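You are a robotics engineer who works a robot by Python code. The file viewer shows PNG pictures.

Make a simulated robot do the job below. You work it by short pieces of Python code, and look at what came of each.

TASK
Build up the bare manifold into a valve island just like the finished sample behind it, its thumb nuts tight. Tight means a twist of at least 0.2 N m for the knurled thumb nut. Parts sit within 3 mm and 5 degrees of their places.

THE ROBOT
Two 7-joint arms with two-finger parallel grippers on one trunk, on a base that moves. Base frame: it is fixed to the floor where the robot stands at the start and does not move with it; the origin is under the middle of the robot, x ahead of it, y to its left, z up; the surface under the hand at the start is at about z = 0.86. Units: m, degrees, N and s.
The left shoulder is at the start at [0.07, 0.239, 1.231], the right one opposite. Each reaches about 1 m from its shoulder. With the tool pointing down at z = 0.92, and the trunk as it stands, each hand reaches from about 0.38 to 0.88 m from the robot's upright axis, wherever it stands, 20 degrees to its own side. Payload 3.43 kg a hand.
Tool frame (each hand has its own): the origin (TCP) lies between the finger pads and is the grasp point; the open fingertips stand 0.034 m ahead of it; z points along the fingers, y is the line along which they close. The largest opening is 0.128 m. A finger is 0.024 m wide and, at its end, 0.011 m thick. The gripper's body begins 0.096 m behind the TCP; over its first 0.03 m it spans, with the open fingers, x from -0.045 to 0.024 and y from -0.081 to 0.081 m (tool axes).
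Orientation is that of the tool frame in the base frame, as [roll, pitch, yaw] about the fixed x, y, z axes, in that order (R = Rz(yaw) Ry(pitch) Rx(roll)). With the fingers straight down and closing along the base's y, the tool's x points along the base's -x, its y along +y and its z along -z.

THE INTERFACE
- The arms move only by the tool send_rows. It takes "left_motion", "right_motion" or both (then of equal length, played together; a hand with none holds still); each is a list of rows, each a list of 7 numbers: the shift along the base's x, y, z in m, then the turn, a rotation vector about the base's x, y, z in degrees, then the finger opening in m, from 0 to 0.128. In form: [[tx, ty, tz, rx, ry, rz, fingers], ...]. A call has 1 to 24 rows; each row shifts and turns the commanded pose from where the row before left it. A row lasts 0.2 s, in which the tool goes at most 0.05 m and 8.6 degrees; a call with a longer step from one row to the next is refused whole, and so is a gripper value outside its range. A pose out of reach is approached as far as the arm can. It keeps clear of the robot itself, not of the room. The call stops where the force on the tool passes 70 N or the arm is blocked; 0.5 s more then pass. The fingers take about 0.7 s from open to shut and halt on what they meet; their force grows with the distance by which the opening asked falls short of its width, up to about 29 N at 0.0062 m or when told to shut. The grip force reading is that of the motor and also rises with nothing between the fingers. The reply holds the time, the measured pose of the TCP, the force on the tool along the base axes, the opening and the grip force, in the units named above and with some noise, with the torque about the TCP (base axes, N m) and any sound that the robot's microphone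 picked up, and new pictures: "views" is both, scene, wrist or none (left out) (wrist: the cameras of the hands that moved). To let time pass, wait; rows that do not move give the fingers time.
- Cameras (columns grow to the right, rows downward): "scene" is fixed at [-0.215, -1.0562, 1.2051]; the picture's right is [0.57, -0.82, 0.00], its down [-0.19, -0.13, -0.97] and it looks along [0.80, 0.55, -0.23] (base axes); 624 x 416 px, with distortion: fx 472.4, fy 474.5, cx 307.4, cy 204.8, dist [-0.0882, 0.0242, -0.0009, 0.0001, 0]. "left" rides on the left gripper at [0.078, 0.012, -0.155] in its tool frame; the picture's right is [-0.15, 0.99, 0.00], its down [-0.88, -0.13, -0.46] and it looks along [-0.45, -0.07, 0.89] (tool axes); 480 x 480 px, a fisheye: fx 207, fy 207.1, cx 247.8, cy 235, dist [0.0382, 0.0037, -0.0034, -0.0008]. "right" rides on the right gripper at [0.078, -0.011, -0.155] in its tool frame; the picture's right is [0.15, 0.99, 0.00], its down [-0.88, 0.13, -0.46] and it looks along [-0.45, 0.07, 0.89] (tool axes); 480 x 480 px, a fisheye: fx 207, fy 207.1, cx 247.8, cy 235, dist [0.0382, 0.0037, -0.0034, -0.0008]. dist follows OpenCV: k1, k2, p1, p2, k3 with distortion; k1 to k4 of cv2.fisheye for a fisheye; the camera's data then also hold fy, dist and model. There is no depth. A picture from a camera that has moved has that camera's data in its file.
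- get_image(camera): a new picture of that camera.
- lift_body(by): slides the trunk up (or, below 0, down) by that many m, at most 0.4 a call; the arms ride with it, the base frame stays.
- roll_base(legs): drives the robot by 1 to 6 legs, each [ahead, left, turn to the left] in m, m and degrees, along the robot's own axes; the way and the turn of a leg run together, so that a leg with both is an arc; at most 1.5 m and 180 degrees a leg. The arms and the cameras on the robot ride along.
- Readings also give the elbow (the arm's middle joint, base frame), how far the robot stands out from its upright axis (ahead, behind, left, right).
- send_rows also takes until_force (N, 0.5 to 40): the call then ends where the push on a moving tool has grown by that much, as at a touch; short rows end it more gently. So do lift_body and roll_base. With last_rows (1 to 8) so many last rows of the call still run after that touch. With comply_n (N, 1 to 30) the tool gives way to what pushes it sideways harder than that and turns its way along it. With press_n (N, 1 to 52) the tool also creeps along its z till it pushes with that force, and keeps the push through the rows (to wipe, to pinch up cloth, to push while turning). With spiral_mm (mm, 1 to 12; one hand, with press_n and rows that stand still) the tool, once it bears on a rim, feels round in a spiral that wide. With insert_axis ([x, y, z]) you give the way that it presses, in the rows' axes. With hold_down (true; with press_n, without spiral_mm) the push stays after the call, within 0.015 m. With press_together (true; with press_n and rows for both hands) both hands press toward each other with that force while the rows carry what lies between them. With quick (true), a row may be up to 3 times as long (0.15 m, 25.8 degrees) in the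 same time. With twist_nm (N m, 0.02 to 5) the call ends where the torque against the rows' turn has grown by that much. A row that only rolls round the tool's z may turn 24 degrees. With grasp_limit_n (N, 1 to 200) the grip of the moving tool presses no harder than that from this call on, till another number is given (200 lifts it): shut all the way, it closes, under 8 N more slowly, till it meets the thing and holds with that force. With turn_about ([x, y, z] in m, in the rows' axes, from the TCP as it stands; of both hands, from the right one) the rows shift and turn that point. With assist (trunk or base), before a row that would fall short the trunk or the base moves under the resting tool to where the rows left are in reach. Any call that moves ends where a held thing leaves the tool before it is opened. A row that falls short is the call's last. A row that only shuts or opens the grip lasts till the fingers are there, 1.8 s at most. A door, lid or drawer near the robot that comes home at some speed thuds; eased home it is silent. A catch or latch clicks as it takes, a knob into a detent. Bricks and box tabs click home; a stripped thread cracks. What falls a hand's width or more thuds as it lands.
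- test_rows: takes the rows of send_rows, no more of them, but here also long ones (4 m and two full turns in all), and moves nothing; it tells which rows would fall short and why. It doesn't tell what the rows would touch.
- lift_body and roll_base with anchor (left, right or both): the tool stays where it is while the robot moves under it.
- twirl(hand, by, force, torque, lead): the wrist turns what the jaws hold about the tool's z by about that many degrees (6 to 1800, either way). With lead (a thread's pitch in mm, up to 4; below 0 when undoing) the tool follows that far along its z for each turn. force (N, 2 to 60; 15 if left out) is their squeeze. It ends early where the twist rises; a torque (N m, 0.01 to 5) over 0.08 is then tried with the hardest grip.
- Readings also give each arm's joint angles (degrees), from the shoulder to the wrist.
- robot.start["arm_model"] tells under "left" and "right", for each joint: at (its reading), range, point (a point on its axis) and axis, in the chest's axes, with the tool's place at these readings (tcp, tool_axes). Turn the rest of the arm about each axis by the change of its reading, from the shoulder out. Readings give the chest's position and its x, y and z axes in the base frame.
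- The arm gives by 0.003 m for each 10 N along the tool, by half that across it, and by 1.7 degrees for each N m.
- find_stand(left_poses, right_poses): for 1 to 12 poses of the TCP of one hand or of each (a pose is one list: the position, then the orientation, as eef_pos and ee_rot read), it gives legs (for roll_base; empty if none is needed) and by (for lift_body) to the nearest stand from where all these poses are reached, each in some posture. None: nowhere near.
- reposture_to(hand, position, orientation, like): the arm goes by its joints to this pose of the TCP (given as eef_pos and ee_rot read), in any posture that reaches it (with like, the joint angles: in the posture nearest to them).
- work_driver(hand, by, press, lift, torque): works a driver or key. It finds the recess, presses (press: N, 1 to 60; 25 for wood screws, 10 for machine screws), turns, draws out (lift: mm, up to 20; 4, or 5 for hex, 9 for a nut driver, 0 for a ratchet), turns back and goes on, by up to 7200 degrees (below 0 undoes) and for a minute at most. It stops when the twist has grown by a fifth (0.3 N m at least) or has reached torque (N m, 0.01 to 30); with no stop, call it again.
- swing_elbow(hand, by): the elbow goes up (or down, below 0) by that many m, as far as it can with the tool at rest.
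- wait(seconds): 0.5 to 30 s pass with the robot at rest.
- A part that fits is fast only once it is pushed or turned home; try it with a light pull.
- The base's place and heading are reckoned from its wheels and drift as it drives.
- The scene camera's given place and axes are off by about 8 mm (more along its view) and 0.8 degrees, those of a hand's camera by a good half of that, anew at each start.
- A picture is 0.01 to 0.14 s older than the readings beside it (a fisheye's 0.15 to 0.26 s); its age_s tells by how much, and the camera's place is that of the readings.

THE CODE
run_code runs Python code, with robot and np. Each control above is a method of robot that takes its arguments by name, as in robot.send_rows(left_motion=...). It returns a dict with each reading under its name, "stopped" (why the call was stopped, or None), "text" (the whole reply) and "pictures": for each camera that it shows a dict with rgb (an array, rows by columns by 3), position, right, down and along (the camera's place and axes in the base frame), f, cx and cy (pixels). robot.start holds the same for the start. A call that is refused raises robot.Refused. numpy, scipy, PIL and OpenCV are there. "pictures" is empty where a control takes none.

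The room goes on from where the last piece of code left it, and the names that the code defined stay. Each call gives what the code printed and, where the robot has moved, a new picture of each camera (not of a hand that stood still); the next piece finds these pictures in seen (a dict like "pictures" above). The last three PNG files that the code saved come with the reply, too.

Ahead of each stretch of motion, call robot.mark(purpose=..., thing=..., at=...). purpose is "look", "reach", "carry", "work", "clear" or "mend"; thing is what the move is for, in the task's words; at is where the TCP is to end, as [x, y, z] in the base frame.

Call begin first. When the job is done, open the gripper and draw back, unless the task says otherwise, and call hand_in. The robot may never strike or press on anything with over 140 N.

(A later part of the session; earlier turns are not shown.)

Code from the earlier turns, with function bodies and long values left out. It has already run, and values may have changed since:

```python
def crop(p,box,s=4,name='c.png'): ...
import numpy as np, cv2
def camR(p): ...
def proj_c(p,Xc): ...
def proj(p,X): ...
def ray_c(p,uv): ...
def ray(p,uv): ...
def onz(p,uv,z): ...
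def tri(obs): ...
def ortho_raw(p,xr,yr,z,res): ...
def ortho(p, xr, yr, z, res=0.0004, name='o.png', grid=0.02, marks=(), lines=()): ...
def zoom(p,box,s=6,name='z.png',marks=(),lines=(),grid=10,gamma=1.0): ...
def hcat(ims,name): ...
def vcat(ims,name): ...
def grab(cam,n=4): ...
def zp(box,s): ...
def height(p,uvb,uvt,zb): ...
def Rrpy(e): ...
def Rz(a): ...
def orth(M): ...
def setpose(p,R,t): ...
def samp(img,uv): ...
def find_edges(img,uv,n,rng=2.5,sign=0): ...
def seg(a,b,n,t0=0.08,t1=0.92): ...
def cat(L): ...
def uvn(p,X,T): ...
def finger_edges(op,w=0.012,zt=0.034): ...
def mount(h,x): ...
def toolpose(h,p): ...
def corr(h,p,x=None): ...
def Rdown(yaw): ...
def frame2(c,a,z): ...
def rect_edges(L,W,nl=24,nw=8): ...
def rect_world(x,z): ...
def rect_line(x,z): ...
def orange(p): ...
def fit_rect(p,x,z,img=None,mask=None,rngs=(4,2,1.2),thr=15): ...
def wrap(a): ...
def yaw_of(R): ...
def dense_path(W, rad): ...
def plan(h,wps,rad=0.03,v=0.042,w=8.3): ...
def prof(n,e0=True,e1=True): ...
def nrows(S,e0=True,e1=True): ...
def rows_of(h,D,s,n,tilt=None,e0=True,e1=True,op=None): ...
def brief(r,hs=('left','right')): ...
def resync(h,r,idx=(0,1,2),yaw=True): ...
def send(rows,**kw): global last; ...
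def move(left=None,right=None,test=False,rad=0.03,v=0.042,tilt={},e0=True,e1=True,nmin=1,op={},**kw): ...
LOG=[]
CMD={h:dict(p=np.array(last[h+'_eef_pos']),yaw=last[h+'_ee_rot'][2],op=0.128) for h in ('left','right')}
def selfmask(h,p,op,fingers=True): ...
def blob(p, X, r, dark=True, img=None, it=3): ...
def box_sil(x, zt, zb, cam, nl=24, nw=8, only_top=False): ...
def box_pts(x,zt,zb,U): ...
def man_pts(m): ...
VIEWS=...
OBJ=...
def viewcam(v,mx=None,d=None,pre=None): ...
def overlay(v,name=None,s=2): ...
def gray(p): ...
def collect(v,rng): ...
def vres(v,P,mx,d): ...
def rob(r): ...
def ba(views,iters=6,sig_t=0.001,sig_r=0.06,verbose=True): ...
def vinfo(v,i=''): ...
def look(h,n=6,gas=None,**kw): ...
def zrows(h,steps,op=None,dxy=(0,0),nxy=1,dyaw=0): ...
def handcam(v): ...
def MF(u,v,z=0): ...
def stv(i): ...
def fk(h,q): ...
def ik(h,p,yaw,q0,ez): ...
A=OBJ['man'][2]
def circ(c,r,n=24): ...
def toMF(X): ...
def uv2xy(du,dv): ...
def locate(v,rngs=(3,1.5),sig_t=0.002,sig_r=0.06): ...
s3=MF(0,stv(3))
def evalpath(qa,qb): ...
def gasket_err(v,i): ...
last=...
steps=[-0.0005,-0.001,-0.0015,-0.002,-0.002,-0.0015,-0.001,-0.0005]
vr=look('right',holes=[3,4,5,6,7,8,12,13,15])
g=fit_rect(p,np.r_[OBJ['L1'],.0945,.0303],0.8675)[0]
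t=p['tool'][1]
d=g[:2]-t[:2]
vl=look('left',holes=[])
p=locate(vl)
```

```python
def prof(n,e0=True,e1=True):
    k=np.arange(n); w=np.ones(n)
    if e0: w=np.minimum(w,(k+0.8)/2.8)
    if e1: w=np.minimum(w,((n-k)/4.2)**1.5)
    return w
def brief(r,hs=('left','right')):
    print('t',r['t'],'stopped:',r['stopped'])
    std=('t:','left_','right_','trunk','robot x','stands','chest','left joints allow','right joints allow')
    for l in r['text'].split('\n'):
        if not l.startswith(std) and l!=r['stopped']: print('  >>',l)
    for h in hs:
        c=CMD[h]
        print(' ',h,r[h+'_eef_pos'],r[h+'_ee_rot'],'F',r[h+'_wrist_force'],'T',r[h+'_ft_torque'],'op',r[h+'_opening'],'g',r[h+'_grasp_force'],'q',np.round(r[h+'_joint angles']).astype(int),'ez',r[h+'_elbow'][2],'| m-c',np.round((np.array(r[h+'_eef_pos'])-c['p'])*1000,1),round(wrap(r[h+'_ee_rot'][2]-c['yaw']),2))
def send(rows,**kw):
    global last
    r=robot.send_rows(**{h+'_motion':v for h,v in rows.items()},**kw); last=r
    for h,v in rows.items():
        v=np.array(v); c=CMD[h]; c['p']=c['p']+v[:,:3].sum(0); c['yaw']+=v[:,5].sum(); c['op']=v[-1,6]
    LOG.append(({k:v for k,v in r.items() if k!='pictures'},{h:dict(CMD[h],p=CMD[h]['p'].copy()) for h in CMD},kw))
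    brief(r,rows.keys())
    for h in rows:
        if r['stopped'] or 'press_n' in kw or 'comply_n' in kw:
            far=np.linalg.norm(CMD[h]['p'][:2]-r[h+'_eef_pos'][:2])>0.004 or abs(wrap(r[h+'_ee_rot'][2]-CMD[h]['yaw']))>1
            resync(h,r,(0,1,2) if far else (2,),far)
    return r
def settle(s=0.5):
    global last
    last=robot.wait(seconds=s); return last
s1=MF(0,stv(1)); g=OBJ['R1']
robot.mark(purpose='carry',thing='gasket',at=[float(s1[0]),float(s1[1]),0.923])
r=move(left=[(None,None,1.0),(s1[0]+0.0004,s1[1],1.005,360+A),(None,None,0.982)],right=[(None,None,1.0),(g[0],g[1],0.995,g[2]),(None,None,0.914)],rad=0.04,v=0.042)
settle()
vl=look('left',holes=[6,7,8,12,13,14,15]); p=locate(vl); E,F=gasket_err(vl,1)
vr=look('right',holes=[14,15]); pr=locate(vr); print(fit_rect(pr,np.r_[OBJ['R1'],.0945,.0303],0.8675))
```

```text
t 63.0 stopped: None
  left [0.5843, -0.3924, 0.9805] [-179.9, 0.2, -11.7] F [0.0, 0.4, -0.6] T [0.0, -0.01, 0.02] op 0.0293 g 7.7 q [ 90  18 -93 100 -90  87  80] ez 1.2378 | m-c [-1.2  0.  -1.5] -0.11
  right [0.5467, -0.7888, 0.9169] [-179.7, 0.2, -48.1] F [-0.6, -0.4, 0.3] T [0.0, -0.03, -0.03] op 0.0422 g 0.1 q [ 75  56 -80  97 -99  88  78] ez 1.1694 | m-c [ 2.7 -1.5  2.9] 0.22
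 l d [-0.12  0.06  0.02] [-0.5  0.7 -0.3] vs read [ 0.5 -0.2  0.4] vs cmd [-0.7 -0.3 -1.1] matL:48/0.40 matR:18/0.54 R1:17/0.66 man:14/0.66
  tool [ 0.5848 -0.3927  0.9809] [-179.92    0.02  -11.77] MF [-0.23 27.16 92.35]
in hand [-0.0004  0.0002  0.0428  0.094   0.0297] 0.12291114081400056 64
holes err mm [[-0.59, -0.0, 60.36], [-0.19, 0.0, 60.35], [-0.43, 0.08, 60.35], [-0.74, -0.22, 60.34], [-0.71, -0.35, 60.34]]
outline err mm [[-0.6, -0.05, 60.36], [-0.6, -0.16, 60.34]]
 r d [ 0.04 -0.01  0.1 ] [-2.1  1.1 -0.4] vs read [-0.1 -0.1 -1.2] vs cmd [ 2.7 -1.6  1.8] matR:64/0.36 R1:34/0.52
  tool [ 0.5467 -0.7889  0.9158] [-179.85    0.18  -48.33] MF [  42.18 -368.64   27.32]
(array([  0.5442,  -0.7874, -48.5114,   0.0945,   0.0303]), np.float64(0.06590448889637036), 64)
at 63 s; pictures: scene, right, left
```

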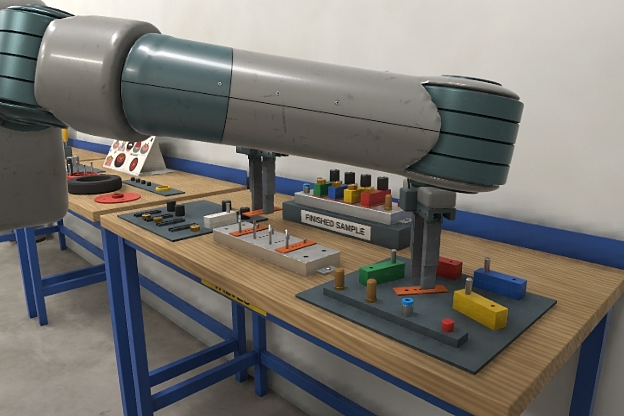

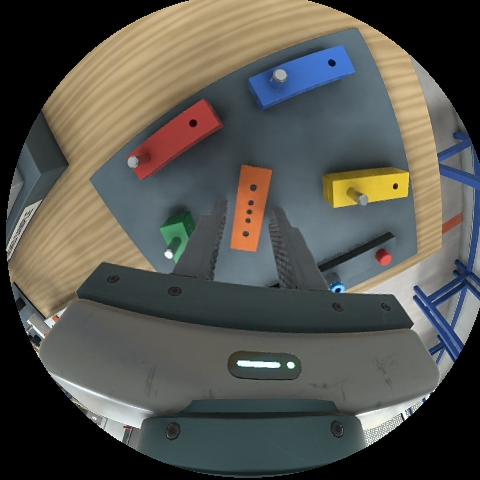

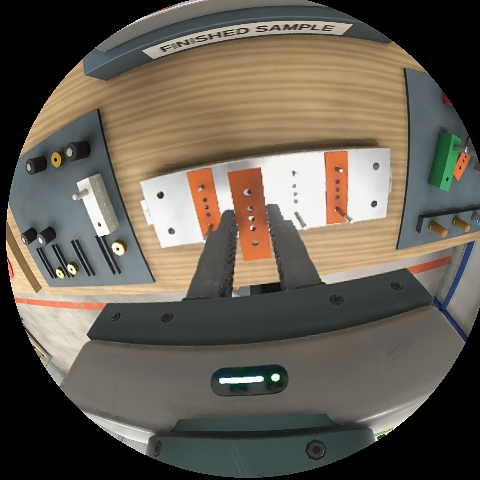

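```python
steps=[-0.002,-0.003,-0.003,-0.002,-0.0015,-0.0015,-0.0015,-0.0015,-0.002,-0.003]+[-0.0035]*5+[-0.003,-0.002,-0.002,-0.002,-0.002,-0.0025,-0.0025,-0.002,-0.001]
print(sum(steps),len(steps))
r=send(zrows('left',steps,dxy=uv2xy(0.0005,0.0001),nxy=2,dyaw=0.1),until_force=5)
vl=look('left',holes=[6,7,8,12,13,14,15]); p=locate(vl); E,F=gasket_err(vl,1)
zoom(p,(120,130,400,290),5,'a.png')
```

```text
-0.0575 24
t 68.6 stopped: None
  left [0.585, -0.3938, 0.9228] [-179.9, 0.2, -11.7] F [0.1, 0.8, 0.3] T [0.03, 0.02, 0.0] op 0.0293 g 7.1 q [ 86  18 -96  98 -95  84  80] ez 1.2055 | m-c [-1.  -1.4 -1.7] -0.21
 l d [-0.05  0.07 -0.05] [0.5 1.3 0.7] vs read [0.  1.2 1.9] vs cmd [-0.9 -0.2  0.2] matL:24/0.55 matR:9/0.67 man:14/0.26
  tool [ 0.585  -0.3926  0.9247] [-179.94    0.12  -11.74] MF [ 0.   27.26 36.15]
in hand [-0.0004  0.0001 -0.0193  0.0939  0.0297] 0.09069969120339923 61
holes err mm [[-1.31, 0.37, 4.21], [-0.49, -0.06, 4.17], [-0.44, -0.17, 4.15], [-0.5, -0.11, 4.13], [-2.19, 0.02, 4.1]]
outline err mm [[-0.45, 0.04, 4.2], [-0.45, -0.1, 4.09]]
at 69 s; pictures: scene, left, a.png
```

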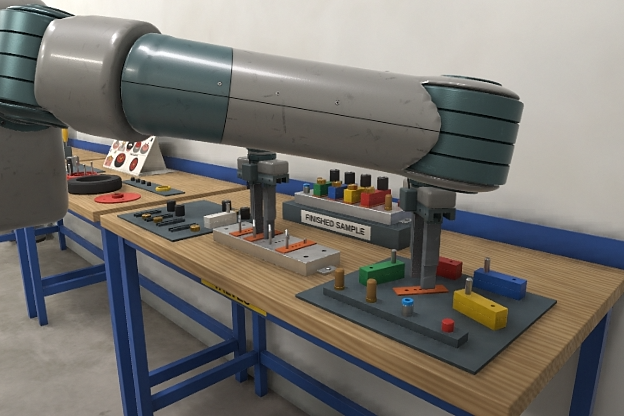

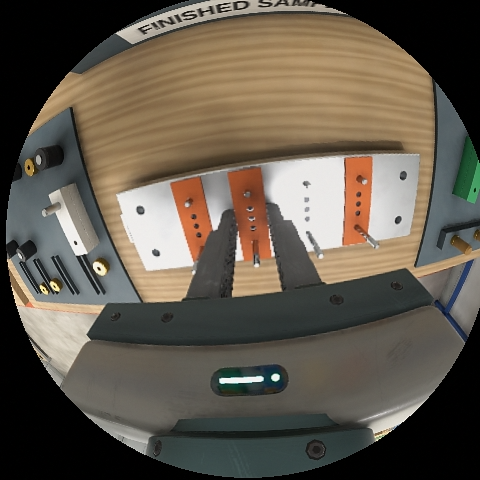

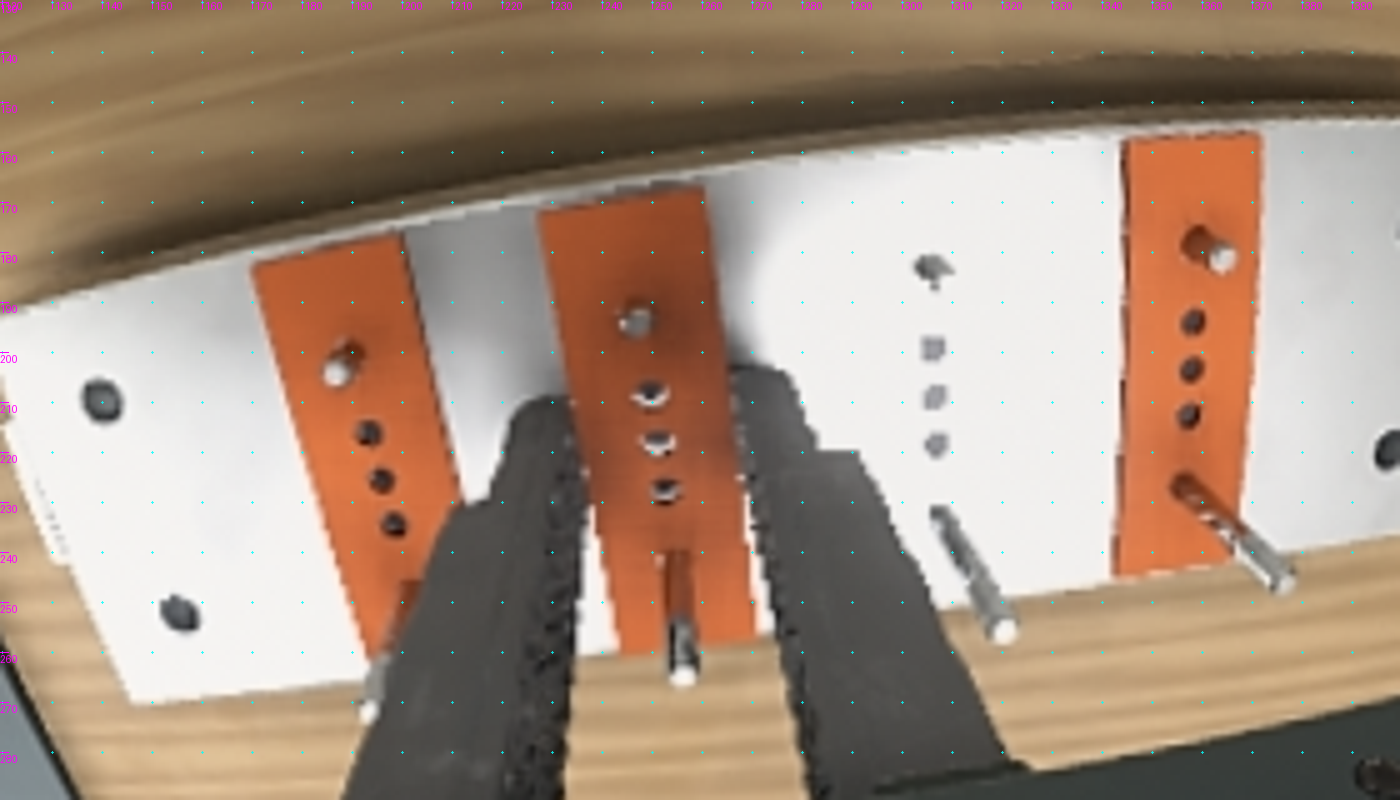

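```python
robot.mark(purpose='clear',thing='gasket',at=[float(s1[0]),float(s1[1]),1.0])
r=send({'left':[[0,0,-0.0006,0,0,0,0.042]]})
vr=look('right',holes=[]); pr=locate(vr); g=fit_rect(pr,np.r_[OBJ['R1'],.0945,.0303],0.8675)[0]; t=pr['tool'][1]; d=g[:2]-t[:2]; print(d,t)
robot.mark(purpose='reach',thing='gasket',at=[float(g[0]),float(g[1]),0.8995])
r=send(zrows('right',[-0.002,-0.0035,-0.0035,-0.002,-0.0015]+[-0.0008]*10,dxy=d,nxy=3),until_force=2.5)
r=send(zrows('right',[-0.0003,0],op=0.0),grasp_limit_n=9)
ONMAT=[]
vr=look('right',holes=[]); pr=locate(vr); print(fit_rect(handcam(vr),[0,0,0,.0945,.0303],-0.032))
for i,v in enumerate(VIEWS): print(i,v['h'],viewcam(v)['tool'][1],round(yaw_of(viewcam(v)['tool'][0])))
hcat([ortho(viewcam(VIEWS[i]),(0.54,0.84),(-0.22,0.12),0.876,0.0005,None) for i in (4,10)],'a.png')
hcat([ortho(viewcam(VIEWS[i]),(0.38,0.70),(-0.98,-0.64),0.8956,0.0005,None) for i in (5,11)],'b.png')
```

```text
t 69.2 stopped: None
  left [0.5843, -0.3939, 0.9235] [-179.9, 0.2, -11.7] F [0.6, 0.2, 2.5] T [-0.08, -0.04, 0.0] op 0.0423 g 0.0 q [ 86  18 -96  98 -95  84  80] ez 1.2051 | m-c [-1.7 -1.5 -0.4] -0.21
 r d [ 0.04 -0.    0.09] [-1.9  1.1 -0.5] vs read [ 0.2 -0.1 -1.2] vs cmd [ 2.8 -1.7  1.8] matR:63/0.33 R1:34/0.47
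  tool [ 0.5468 -0.7889  0.9158] [-179.86    0.19  -48.34] MF [  42.23 -368.66   27.28]
[-0.0026  0.0016] [ 0.5468 -0.7889  0.9158]
t 71.9 stopped: stopped in row 11 (right hand): the force on the tool changed by as much as was asked; the commanded pose now lies on the row's line, as far along as the tool got
  right [0.5418, -0.7849, 0.9004] [-179.8, 0.2, -48.2] F [-1.0, 0.1, 0.4] T [-0.05, 0.02, -0.02] op 0.0422 g 0.1 q [  73   56  -81   97 -100   86   78] ez 1.1639 | m-c [0.4 0.8 6.9] 0.12
t 73.5 stopped: None
  right [0.5426, -0.7877, 0.9001] [-180.0, 0.3, -48.4] F [-0.4, 0.9, 0.6] T [-0.04, 0.0, 0.01] op 0.0293 g 8.6 q [  73   56  -81   97 -100   87   78] ez 1.1658 | m-c [ 1.2 -2.   0. ] -0.08
 r d [ 0.   -0.   -0.04] [-2.2  0.3  1.5] vs read [1.2 0.7 0. ] vs cmd [ 2.4 -1.3  0. ] matR:57/0.35
  tool [ 0.5438 -0.787   0.9001] [179.97   0.3  -48.49] MF [  38.93 -367.33   11.61]
(array([0.0012, 0.0003, 0.0606, 0.0941, 0.0301]), np.float64(0.09184188226540717), 64)
0 left [ 0.648  -0.0207  1.1533] -180
1 right [ 0.4172 -0.4352  1.2209] -180
2 left [ 0.6519 -0.4419  1.1539] 169
3 right [ 0.3456 -0.804   1.2208] 169
4 left [ 0.6923 -0.0973  0.9601] -43
5 right [ 0.5622 -0.9045  0.9613] 83
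6 left [ 0.6902 -0.1005  0.9085] -43
7 right [ 0.5606 -0.909   0.9071] 83
8 left [ 0.6908 -0.1007  0.8999] -43
9 right [ 0.5597 -0.9077  0.9004] 82
10 left [ 0.5954 -0.339   0.9766] -12
11 right [ 0.5584 -0.8694  1.071 ] 70
12 left [ 0.5961 -0.339   0.9251] -12
13 left [0.7622 0.0245 0.9066] 31
14 right [ 0.3304 -0.7418  1.1168] -12
15 right [ 0.5652 -0.4992  0.9771] -12
16 right [ 0.5621 -0.5011  0.9747] -12
17 right [ 0.562  -0.4991  0.969 ] -12
18 right [ 0.562  -0.4991  0.969 ] -12
19 right [ 0.5617 -0.4996  0.9682] -12
20 right [ 0.5616 -0.4996  0.9682] -12
21 right [ 0.5622 -0.5011  0.9572] -12
22 right [ 0.5635 -0.5007  0.9379] -12
23 right [ 0.5624 -0.5009  0.9332] -12
24 right [ 0.5628 -0.4997  0.9251] -12
25 left [0.7626 0.0248 0.9057] 31
26 left [0.7649 0.0222 0.8992] 31
27 left [ 0.5848 -0.3927  0.9809] -12
28 right [ 0.5467 -0.7889  0.9158] -48
29 left [ 0.585  -0.3926  0.9247] -12
30 right [ 0.5468 -0.7889  0.9158] -48
31 right [ 0.5438 -0.787   0.9001] -48
at 74 s; pictures: scene, right, left, a.png, b.png
```

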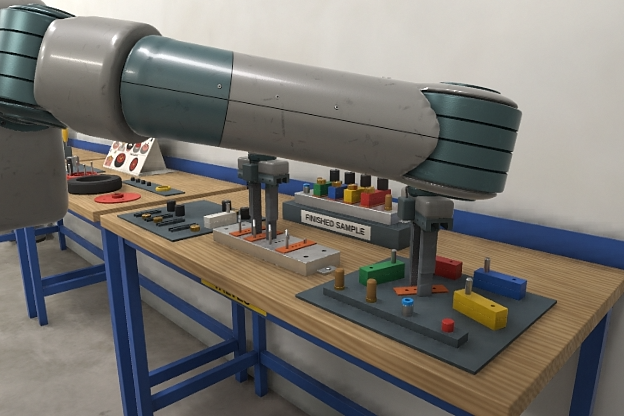

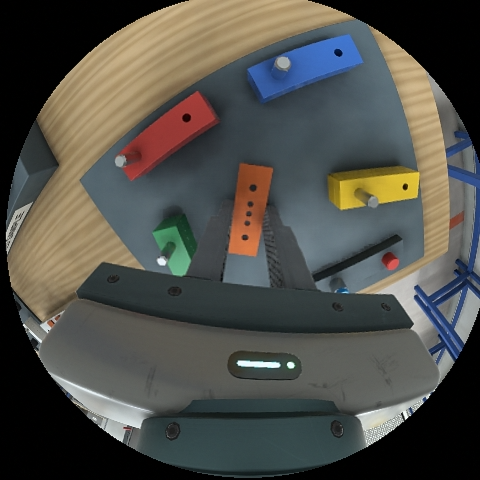

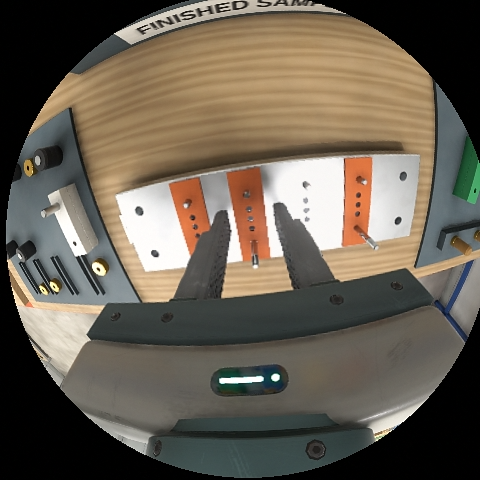

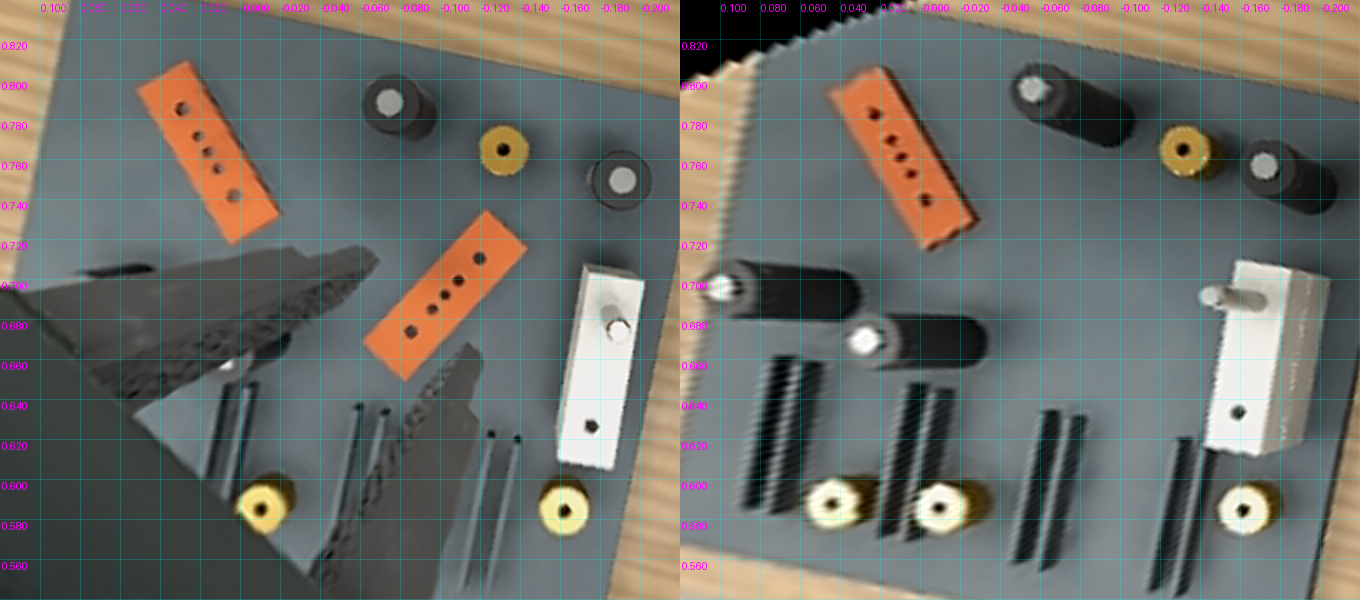

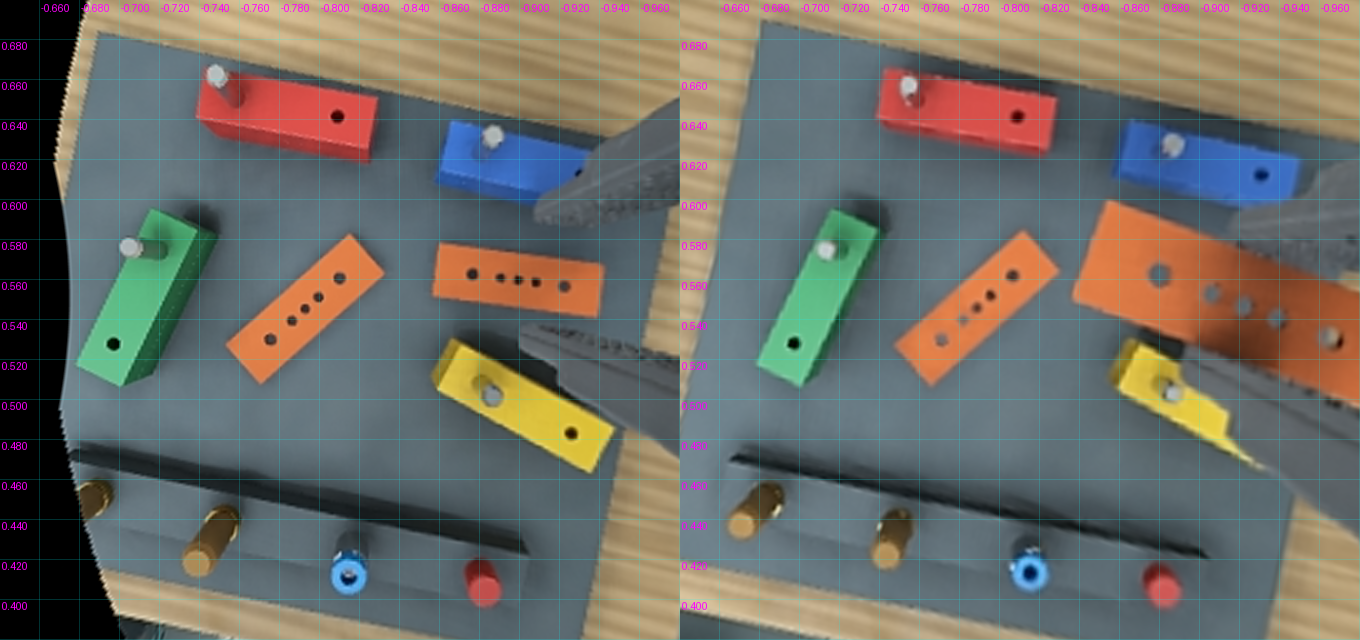

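```python
def mblob(X,r,idx,dark=True,imgf=None,tol=0.004,pr=True):
    X=np.array(X,float)
    for it in range(3):
        obs=[];used=[];rs=[]
        for i in idx:
            v=VIEWS[i]; p=viewcam(v)
            if not selfmask(v['h'],p,v['op'])(proj(p,circ(X,r*1.5,6))).all(): continue
            B,c,rr=blob(p,X,r,dark,None if imgf is None else imgf(p))
            if c>20 and np.linalg.norm(B-X)<(tol if it<2 else 0.0015): obs.append((p,proj(p,B))); used.append(i); rs.append(rr)
        if len(obs)<2: print('few',X); return X
        X,res=tri(obs)
    if pr: print(X,'r',np.round(np.median(rs)*1000,1),used,'maxres',np.abs(res).max())
    return X
LI=[2,4,6,8,10,12,13,25,26,27,29]; RI=[3,5,7,9,11,14,15,20,28,31]
NUT=[mblob(x,0.003,LI) for x in ([0.585,-0.162,0.876],[0.765,-0.132,0.876],[0.586,-0.010,0.876],[0.588,0.044,0.876])]
COIL=[mblob(x,0.006,LI,False,tol=0.008) for x in ([0.749,-0.188,0.897],[0.784,-0.082,0.897],[0.672,-0.005,0.897],[0.696,0.06,0.897])]
mx=lambda p:p['rgb'].max(2); mn=lambda p:p['rgb'].min(2)
VH={k:mblob(x,0.003,RI,True,mx) for k,x in dict(green=[0.528,-0.697,.8956],blue=[0.612,-0.931,.8956],yellow=[0.483,-0.926,.8956],red=[0.641,-0.809,.8956]).items()}
VS={k:mblob(x,0.0045,RI,False,mn) for k,x in dict(green=[0.575,-0.719,.921],blue=[0.623,-0.880,.921],yellow=[0.507,-0.880,.921],red=[0.649,-0.757,.921]).items()}
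for k in VH:
    d=VS[k]-VH[k]; print(k,(VS[k]+VH[k])/2,np.hypot(d[0],d[1]),np.degrees(np.arctan2(d[1],d[0])))
```

```text
[ 0.5852 -0.1623  0.8769] r 3.2 [2, 4, 6, 8, 10, 12, 27, 29] maxres 0.2
[ 0.7653 -0.1316  0.8762] r 3.3 [2, 4, 6, 8, 10, 12, 27, 29] maxres 0.3
[ 0.5861 -0.0111  0.8771] r 3.3 [2, 10, 12, 27, 29] maxres 0.2
[0.5883 0.0416 0.8774] r 3.4 [2, 10, 12, 27, 29] maxres 0.2
[ 0.7493 -0.1878  0.8974] r 5.9 [2, 4, 6, 8, 10, 12, 27, 29] maxres 0.2
[ 0.7846 -0.0816  0.897 ] r 6.0 [2, 4, 6, 8, 10, 13, 25, 26] maxres 0.8
[ 0.6692 -0.0061  0.8981] r 6.0 [2, 10, 12, 27, 29] maxres 0.1
[0.6932 0.0579 0.9001] r 5.8 [2, 10, 27] maxres 0.3
[ 0.5282 -0.6961  0.8945] r 3.2 [3, 5, 11, 14, 15, 20] maxres 0.3
[ 0.6124 -0.9306  0.8957] r 3.3 [3, 11, 14, 28, 31] maxres 0.3
[ 0.4834 -0.9254  0.8953] r 3.2 [3, 5, 7, 9, 14, 15, 28, 31] maxres 0.5
[ 0.6422 -0.8086  0.8945] r 3.3 [5, 7, 9, 11, 14, 15, 20, 28, 31] maxres 0.4
[ 0.5751 -0.7186  0.9191] r 4.7 [3, 5, 11, 14, 15, 20] maxres 0.6
[ 0.6239 -0.8801  0.92  ] r 4.6 [3, 5, 7, 9, 11, 28, 31] maxres 0.4
[ 0.5085 -0.88    0.9198] r 4.3 [3, 5, 7, 9, 14, 15, 28, 31] maxres 0.8
[ 0.6513 -0.757   0.9191] r 4.6 [5, 11, 15, 20, 28, 31] maxres 0.3
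green [ 0.5516 -0.7073  0.9068] 0.05195073922145942 -25.599230436354855
blue [ 0.6181 -0.9054  0.9079] 0.051799017641328195 77.13766307894221
yellow [ 0.496  -0.9027  0.9075] 0.051890901649232456 61.155006453446184
red [ 0.6467 -0.7828  0.9068] 0.05233786104220179 79.90996807057317
at 74 s; pictures: none, as the robot has not moved
```

```python
s2=MF(0,stv(2)); n0=NUT[0]
CMD['right']['p']=viewcam(vr)['tool'][1].copy()
robot.mark(purpose='carry',thing='gasket',at=[float(s2[0]),float(s2[1]),0.923])
t=MF(-0.0012,stv(2)-0.0003)
r=move(right=[(None,None,1.0),(t[0],t[1],1.005,A),(None,None,0.982)],left=[(None,None,1.0),(n0[0],n0[1],1.0,360+A+90,0.034),(None,None,0.965)],rad=0.04,v=0.042,tilt={'right':(0,-0.15)})
settle()
vr=look('right',holes=[12,13,14,15]); pr=locate(vr); E,F=gasket_err(vr,2)
vl=look('left',holes=[]); p=locate(vl)
```

```text
t 77.9 stopped: None
  left [0.5829, -0.1616, 0.9633] [-179.7, 0.1, 78.0] F [-0.8, 0.1, -0.1] T [0.02, 0.03, 0.0] op 0.0333 g 0.0 q [ 89  49 -94 118 -93  86 158] ez 1.2271 | m-c [-2.3  0.7 -1.7] -0.41
  right [0.5712, -0.4463, 0.9824] [-179.6, 0.0, -11.5] F [-0.8, 0.3, -0.6] T [0.01, -0.01, 0.02] op 0.0293 g 8.2 q [ 82  22 -81 102 -97  97  81] ez 1.1789 | m-c [-1.6 -0.   0.4] 0.09
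 r d [0.04 0.   0.08] [-1.3  0.   1.4] vs read [ 1.1 -0.4 -0.8] vs cmd [-0.6 -0.4 -0.4] matL:17/0.65 matR:40/0.51 man:8/0.35
  tool [ 0.5722 -0.4467  0.9816] [-179.64    0.04  -11.66] MF [ -1.66 -28.28  93.12]
in hand [0.0013 0.0004 0.1117 0.0938 0.0297] 0.1257892010159488 64
holes err mm [[-0.31, -0.27, 61.14], [0.05, -0.44, 61.13], [-0.21, -0.42, 61.12], [-0.36, -0.51, 61.11], [-0.4, -0.63, 61.1]]
outline err mm [[-0.4, -0.28, 61.14], [-0.4, -0.23, 61.11]]
 l d [0.02 0.   0.03] [0.4 0.3 1.4] vs read [ 0.3 -0.8  0.4] vs cmd [-2.  -0.2 -1.4] matL:56/0.37
  tool [ 0.5832 -0.1624  0.9636] [-179.88    0.02   77.99] MF [-48.04 252.38  75.05]
at 78 s; pictures: scene, right, left
```

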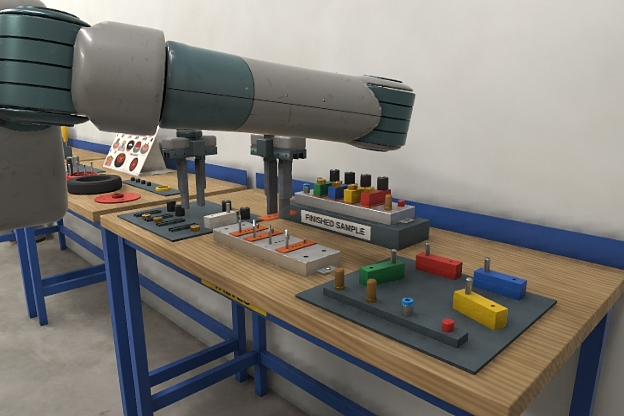

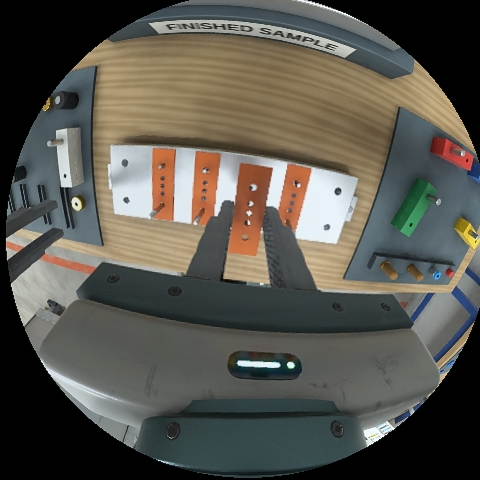

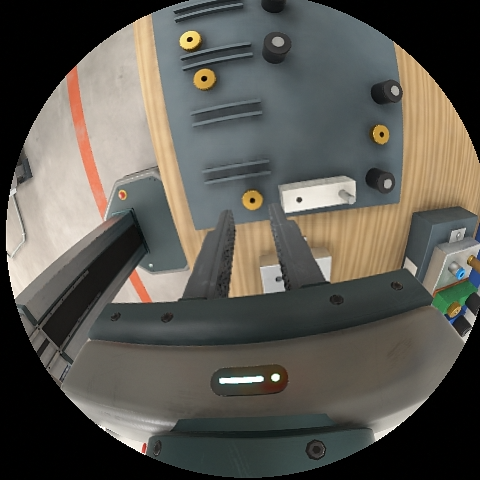

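```python
steps=[-0.002,-0.003,-0.003,-0.0025,-0.0015,-0.0015,-0.0015,-0.0015,-0.002,-0.003]+[-0.0035]*5+[-0.003,-0.002,-0.002,-0.002,-0.002,-0.0025,-0.0025,-0.002,-0.001]
rows=zrows('right',steps,dxy=uv2xy(0.0004,0.0006),nxy=2); rows['right'][0][3]=-0.3
r=send(rows,until_force=5)
vr=look('right',holes=[12,13,14,15]); pr=locate(vr); E,F=gasket_err(vr,2)
zoom(pr,(80,130,360,290),5,'a.png')
```

```text
t 83.4 stopped: None
  right [0.5724, -0.4463, 0.9236] [179.9, -0.2, -11.4] F [0.2, 0.2, 0.1] T [0.02, 0.0, -0.05] op 0.0293 g 8.2 q [  78   21  -85  101 -102   93   80] ez 1.1502 | m-c [-0.9 -0.5 -0.4] 0.19
 r d [-0.02  0.07 -0.  ] [-1.   0.4  2.1] vs read [0.2 0.5 1.3] vs cmd [-0.7  0.   0.9] matL:9/0.52 matR:13/0.49 man:8/0.55
  tool [ 0.5726 -0.4458  0.9249] [179.9  -0.1 -11.7] MF [ -1.49 -27.28  36.39]
in hand [0.0012 0.0003 0.0928 0.0942 0.0297] 0.11505222848958377 61
holes err mm [[-1.02, -0.74, 4.35], [-0.09, 0.58, 4.38], [-0.31, 0.47, 4.39], [-0.15, 0.51, 4.41], [-1.95, -1.09, 4.44]]
outline err mm [[-0.2, 0.46, 4.35], [-0.2, 0.46, 4.44]]
at 83 s; pictures: scene, right, a.png
```

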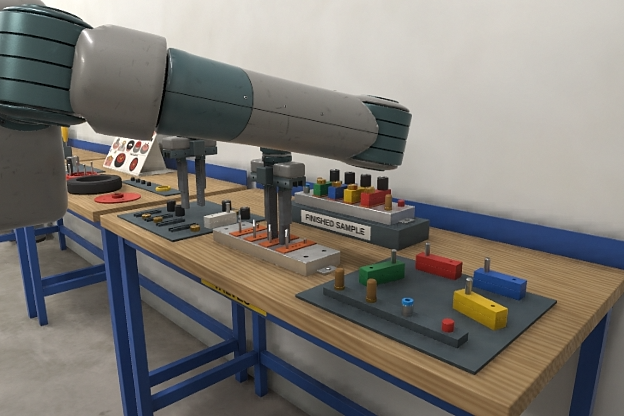

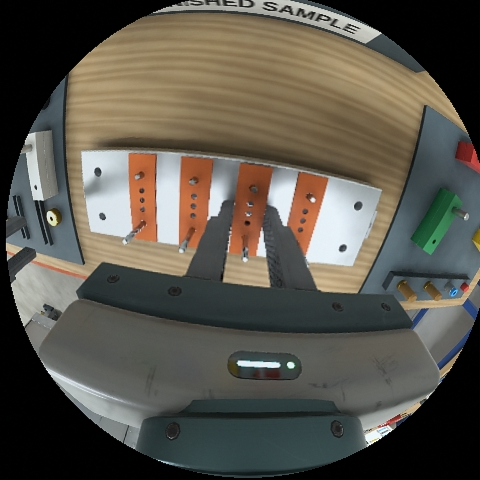

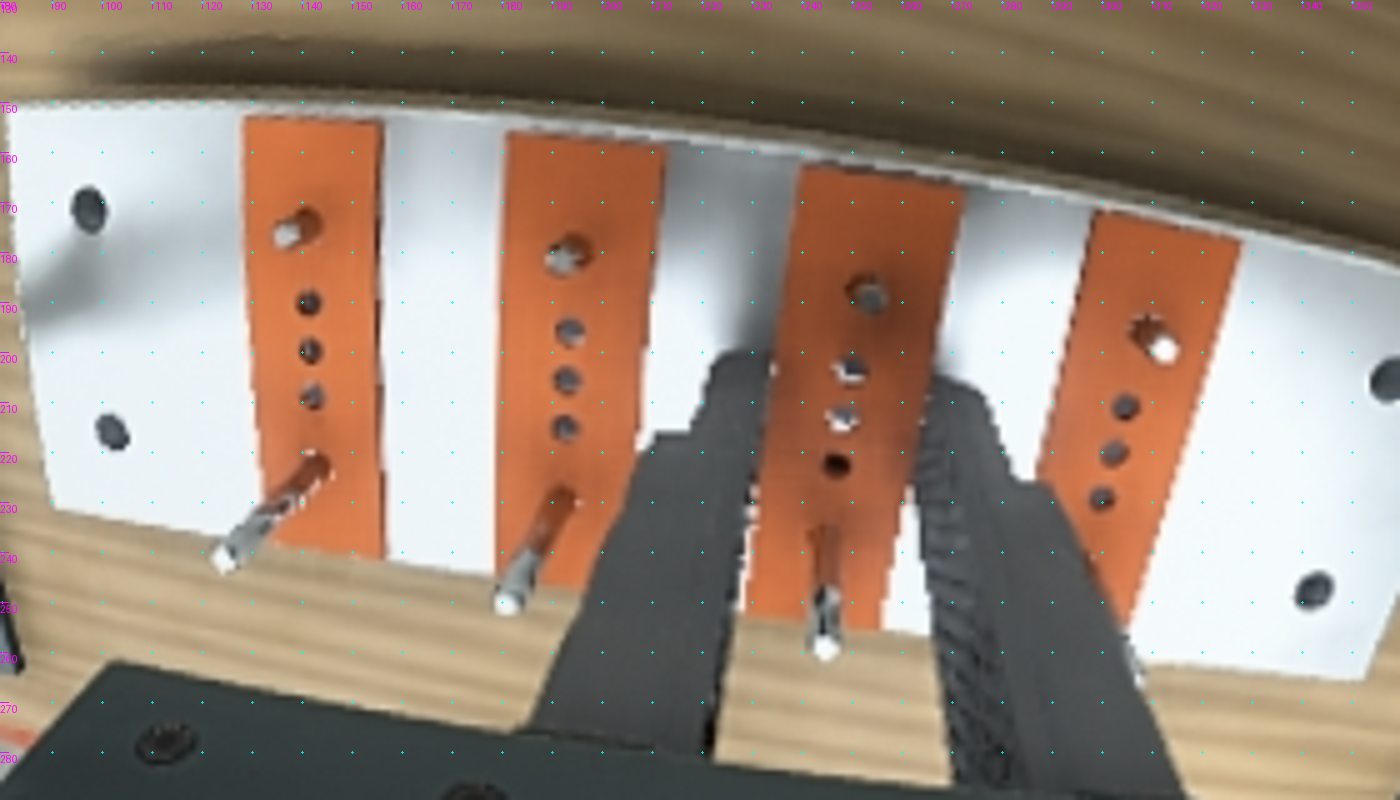

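```python
robot.mark(purpose='clear',thing='gasket',at=[float(s2[0]),float(s2[1]),1.0])
r=send({'right':[[0,0,-0.0003,0,0,0,0.042]]})
VAL={k:np.r_[((VS[k]+VH[k])/2)[:2],np.degrees(np.arctan2(*(VS[k]-VH[k])[1::-1]))] for k in VH}
def sync(v):
    R,t=viewcam(v)['tool']; c=CMD[v['h']]; c['p']=c['p']+(t-v['cmd']); c['yaw']+=wrap(yaw_of(R)-v['cyaw']); v['cmd']=t.copy(); v['cyaw']=yaw_of(R)
sync(vl); sync(vr)
g=VAL['red']
robot.mark(purpose='reach',thing='red valve',at=[float(g[0]),float(g[1]),0.908])
r=move(right=[(None,None,1.0),(g[0],g[1],0.995,g[2]),(None,None,0.920)],left=[(n0[0],n0[1],0.95,360+A+90),(None,None,0.908)],rad=0.04,v=0.042)
vr=look('right',holes=[14,15]); pr=locate(vr)
vl=look('left',holes=[]); p=locate(vl); print(blob(p,n0,0.003))
hcat([zoom(vl['p'],(170,140,330,290),4,None),zoom(vr['p'],(170,140,330,290),4,None)],'a.png')
```

```text
t 84.0 stopped: None
  right [0.5727, -0.4466, 0.9234] [180.0, -0.1, -11.5] F [-0.6, -0.7, 1.8] T [0.01, 0.02, -0.01] op 0.0423 g 0.1 q [  78   21  -85  101 -102   93   80] ez 1.1502 | m-c [-0.6 -0.8 -0.3] 0.09
t 88.8 stopped: None
  left [0.5853, -0.1635, 0.9104] [-179.8, 0.1, 78.6] F [-0.1, 0.5, 0.1] T [-0.02, -0.01, 0.0] op 0.0333 g 0.0 q [ 84  48 -97 116 -98  82 158] ez 1.2004 | m-c [ 0.1 -1.2  2.4] 0.19
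  right [0.6464, -0.7819, 0.9224] [180.0, 0.1, 80.1] F [-0.6, 0.1, -0.6] T [-0.01, 0.0, 0.0] op 0.0422 g 0.1 q [ 79  43 -83  75 -98  88 -59] ez 1.1765 | m-c [-0.3  0.9  2.4] 0.19
 r d [-0.01  0.   -0.01] [-0.6 -1.7 -0.4] vs read [ 0.4 -1.2 -1.8] vs cmd [ 0.  -0.3  0.6] matR:48/0.55
  tool [ 0.6468 -0.7831  0.9206] [179.88   0.14  79.87] MF [ 139.03 -342.84   32.09]
 l d [ 0.01 -0.02 -0.01] [0.2 0.1 0.8] vs read [ 0.6 -0.5 -0.1] vs cmd [ 0.7 -1.8  2.3] matL:41/0.38
  tool [ 0.5859 -0.164   0.9103] [-179.83    0.03   78.5 ] MF [-45.11 251.35  21.75]
(array([ 0.5845, -0.1622,  0.8769]), np.float32(102.75908), np.float64(0.003397777964431455))
at 89 s; pictures: scene, right, left, a.png
```

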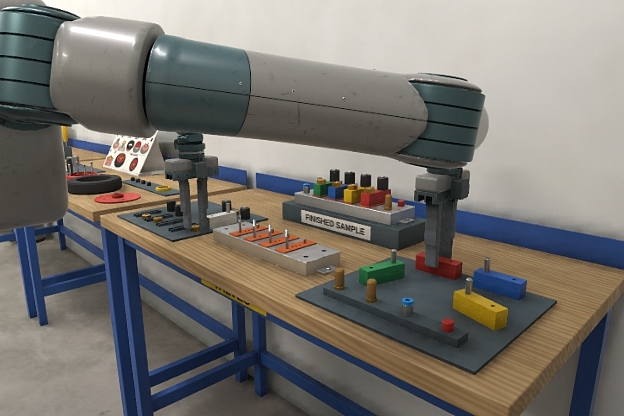

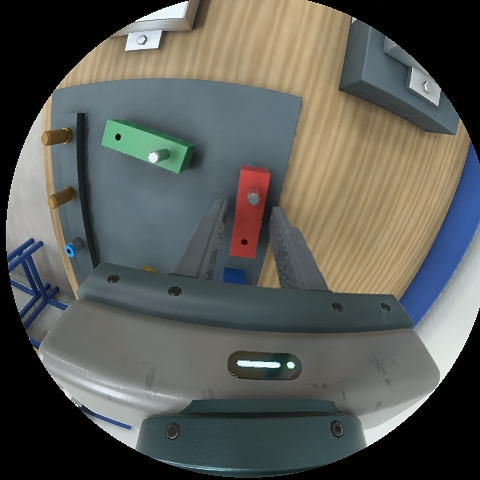

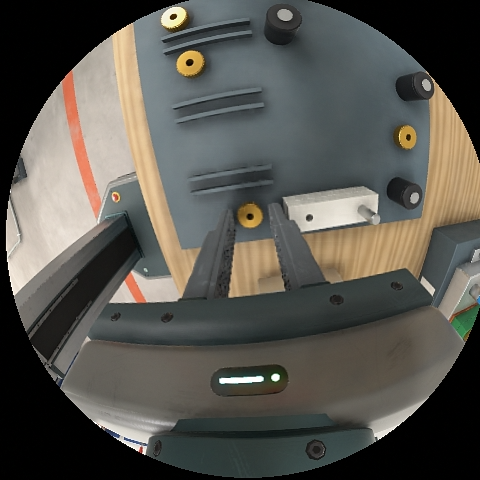

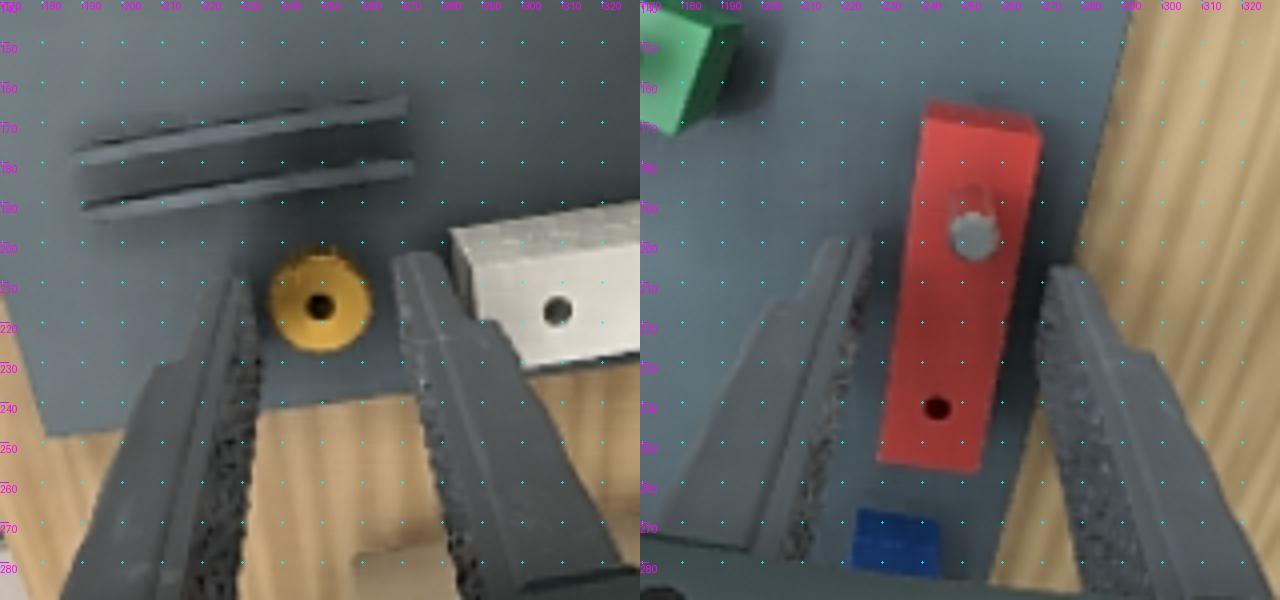

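```python
def griprows(h,d,w=(0.3,0.4,0.22,0.08),dyaw=0):
    op=CMD[h]['op']
    return {h:[[float(d[0]*a),float(d[1]*a),float(d[2]*a),0,0,float(dyaw*a),float(op)] for a in w]+[[0,0,0,0,0,0,float(op)],[0,0,0,0,0,0,0.0]]}
r=send({**griprows('left',(-0.0012,0.0017,-0.0072)),**griprows('right',(0,0.0003,-0.012))},grasp_limit_n=18)
vr=look('right',holes=[]); pr=locate(vr)
vl=look('left',holes=[]); p=locate(vl)
def valve_in_hand(v,ztop):
    hc=handcam(v)
    H,c,rr=blob(hc,[-0.026,0,ztop],0.003,True,mx(hc)); S,c2,r2=blob(hc,[H[0]+0.052,0,ztop+0.0245],0.0045,False,mn(hc))
    print('hole',H*1000,round(rr*1000,2),'stem',S*1000,round(r2*1000,2)); return H,S
ZV=0.8950-pr['tool'][1][2]; H,S_=valve_in_hand(vr,ZV)
ZN=0.8768-p['tool'][1][2]; print(blob(handcam(vl),[0,0,ZN],0.003))
hcat([zoom(vl['p'],(170,140,330,290),4,None),zoom(vr['p'],(170,140,330,290),4,None)],'a.png')
```

```text
t 90.9 stopped: None
  left [0.584, -0.1625, 0.9026] [-179.6, 0.2, 78.6] F [-0.9, 0.1, -0.3] T [-0.01, -0.01, 0.03] op 0.0226 g 16.5 q [ 83  48 -97 116 -99  81 158] ez 1.1974 | m-c [ 0.  -1.9  1.8] 0.19
  right [0.6478, -0.7829, 0.9067] [179.8, -0.2, 80.2] F [1.2, 0.1, 1.2] T [-0.05, 0.01, 0.03] op 0.0258 g 16.9 q [ 78  43 -83  74 -98  86 -59] ez 1.1706 | m-c [ 1.1 -0.4 -1.3] 0.29
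 r d [-0.01  0.02 -0.05] [-0.4 -0.5  1.3] vs read [-0.2  0.2  1. ] vs cmd [ 0.8 -0.2 -0.3] matR:40/0.55
  tool [ 0.6476 -0.7827  0.9077] [179.85  -0.1   79.94] MF [ 139.7  -342.22   19.18]
 l d [ 0.02 -0.02  0.01] [-1.   1.4  1.7] vs read [0.1 0.9 0.5] vs cmd [ 0.1 -1.   2.3] matL:38/0.31
  tool [ 0.5841 -0.1616  0.9031] [-179.65    0.09   78.52] MF [-47.37 253.4   14.59]
hole [-27.2117   0.2348 -12.7043] 3.25 stem [25.4603  0.3844 11.7957] 4.35
(array([-0.0007,  0.0004, -0.0263]), np.float32(87.80028), np.float64(0.0033977659177138147))
at 91 s; pictures: scene, right, left, a.png
```

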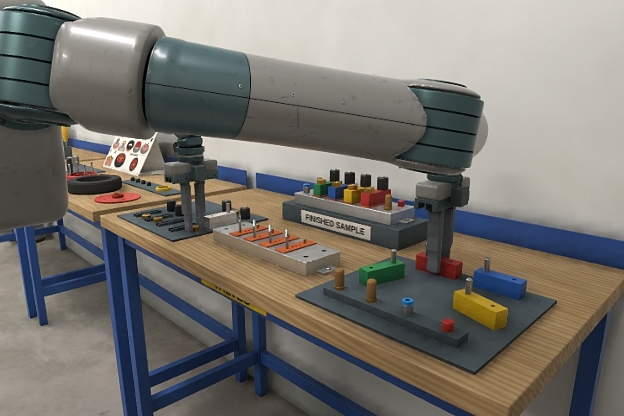

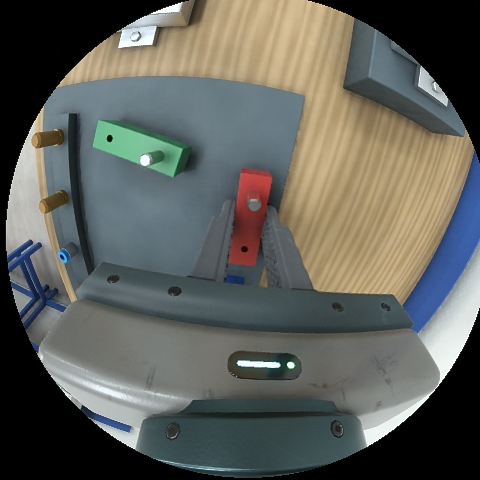

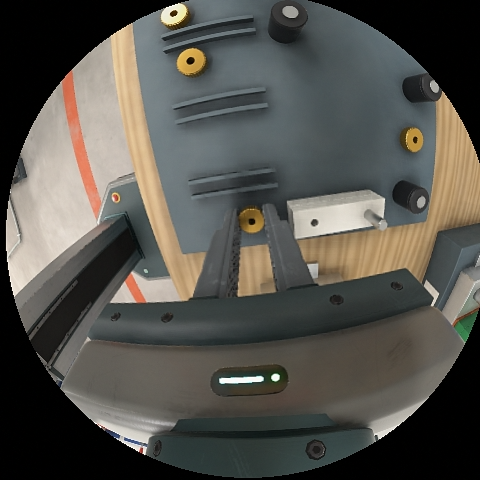

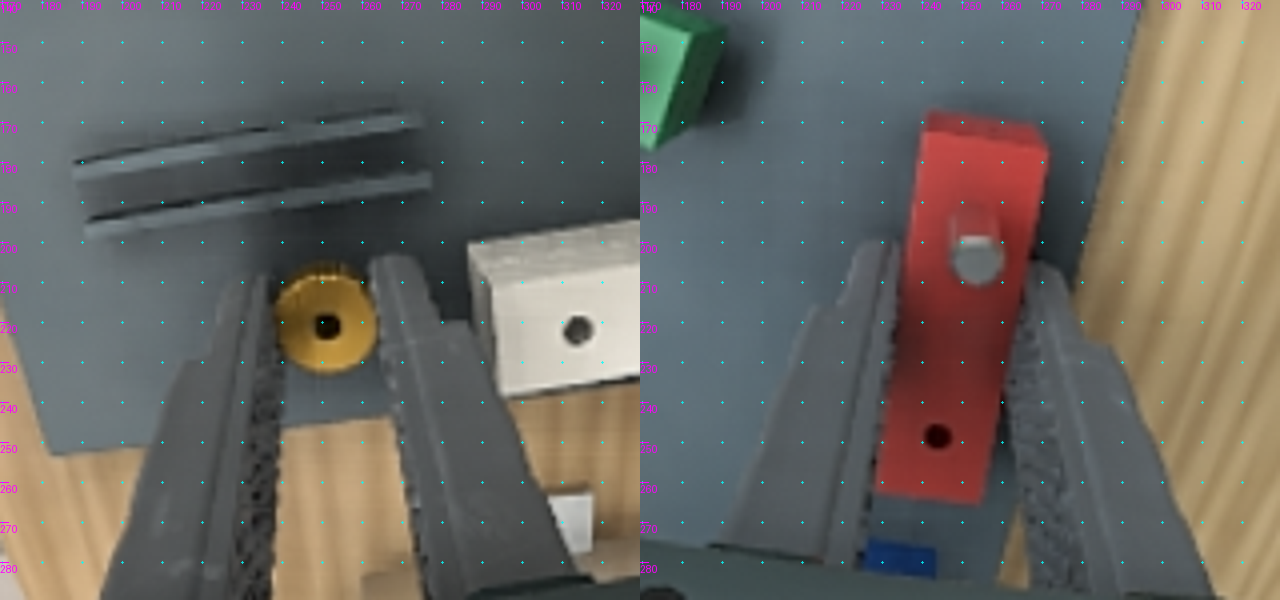

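```python
sync(vr)
def valve_err(v,i,ztop):
    p=viewcam(v); R,t=p['tool']; H,S=valve_in_hand(v,ztop); zb=ztop-0.0294
    E=np.array([toMF(t+R@Rdown(0)@[q[0],q[1],zb])-[u,stv(i),0] for q,u in ((H,-.026),(S,.026))]); print('err mm (stud,pin)',(E*1000).round(2).tolist()); return E
t=MF(0.001,stv(3)-0.0003)
robot.mark(purpose='carry',thing='red valve',at=[float(t[0]),float(t[1]),0.9326])
r=move(right=[(None,None,1.01),(t[0],t[1],1.015,A),(None,None,0.990)],rad=0.04,v=0.042,tilt={'right':(0,0.1)})
settle()
vr=look('right',holes=[12,13,15]); pr=locate(vr); E=valve_err(vr,3,ZV)
zoom(pr,(60,130,340,290),5,'a.png',marks=man_pts(OBJ['man'])[12:])
```

```text
t 94.7 stopped: None
  right [0.5629, -0.499, 0.9902] [-179.9, -0.1, -11.6] F [-1.4, -0.1, -0.9] T [0.01, -0.04, 0.02] op 0.0258 g 17.0 q [ 83  28 -80 106 -95  98  78] ez 1.1856 | m-c [-1.   1.5  0.2] -0.01
 r d [0.03 0.01 0.06] [-2.5  0.8 -1.1] vs read [-1.  -0.6 -0.2] vs cmd [-1.9  0.7  0.5] matL:11/0.59 matR:59/0.37 man:6/0.59
  tool [ 0.562  -0.4999  0.9905] [-179.96   -0.13  -11.73] MF [ -1.02 -82.43 101.97]
hole [-27.238    0.1089 -12.7043] 3.24 stem [27.7159  0.7199 11.7957] 2.82
err mm (stud,pin) [[-2.16, 0.17, 59.8], [0.8, 0.66, 59.93]]
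at 95 s; pictures: scene, right, a.png
```

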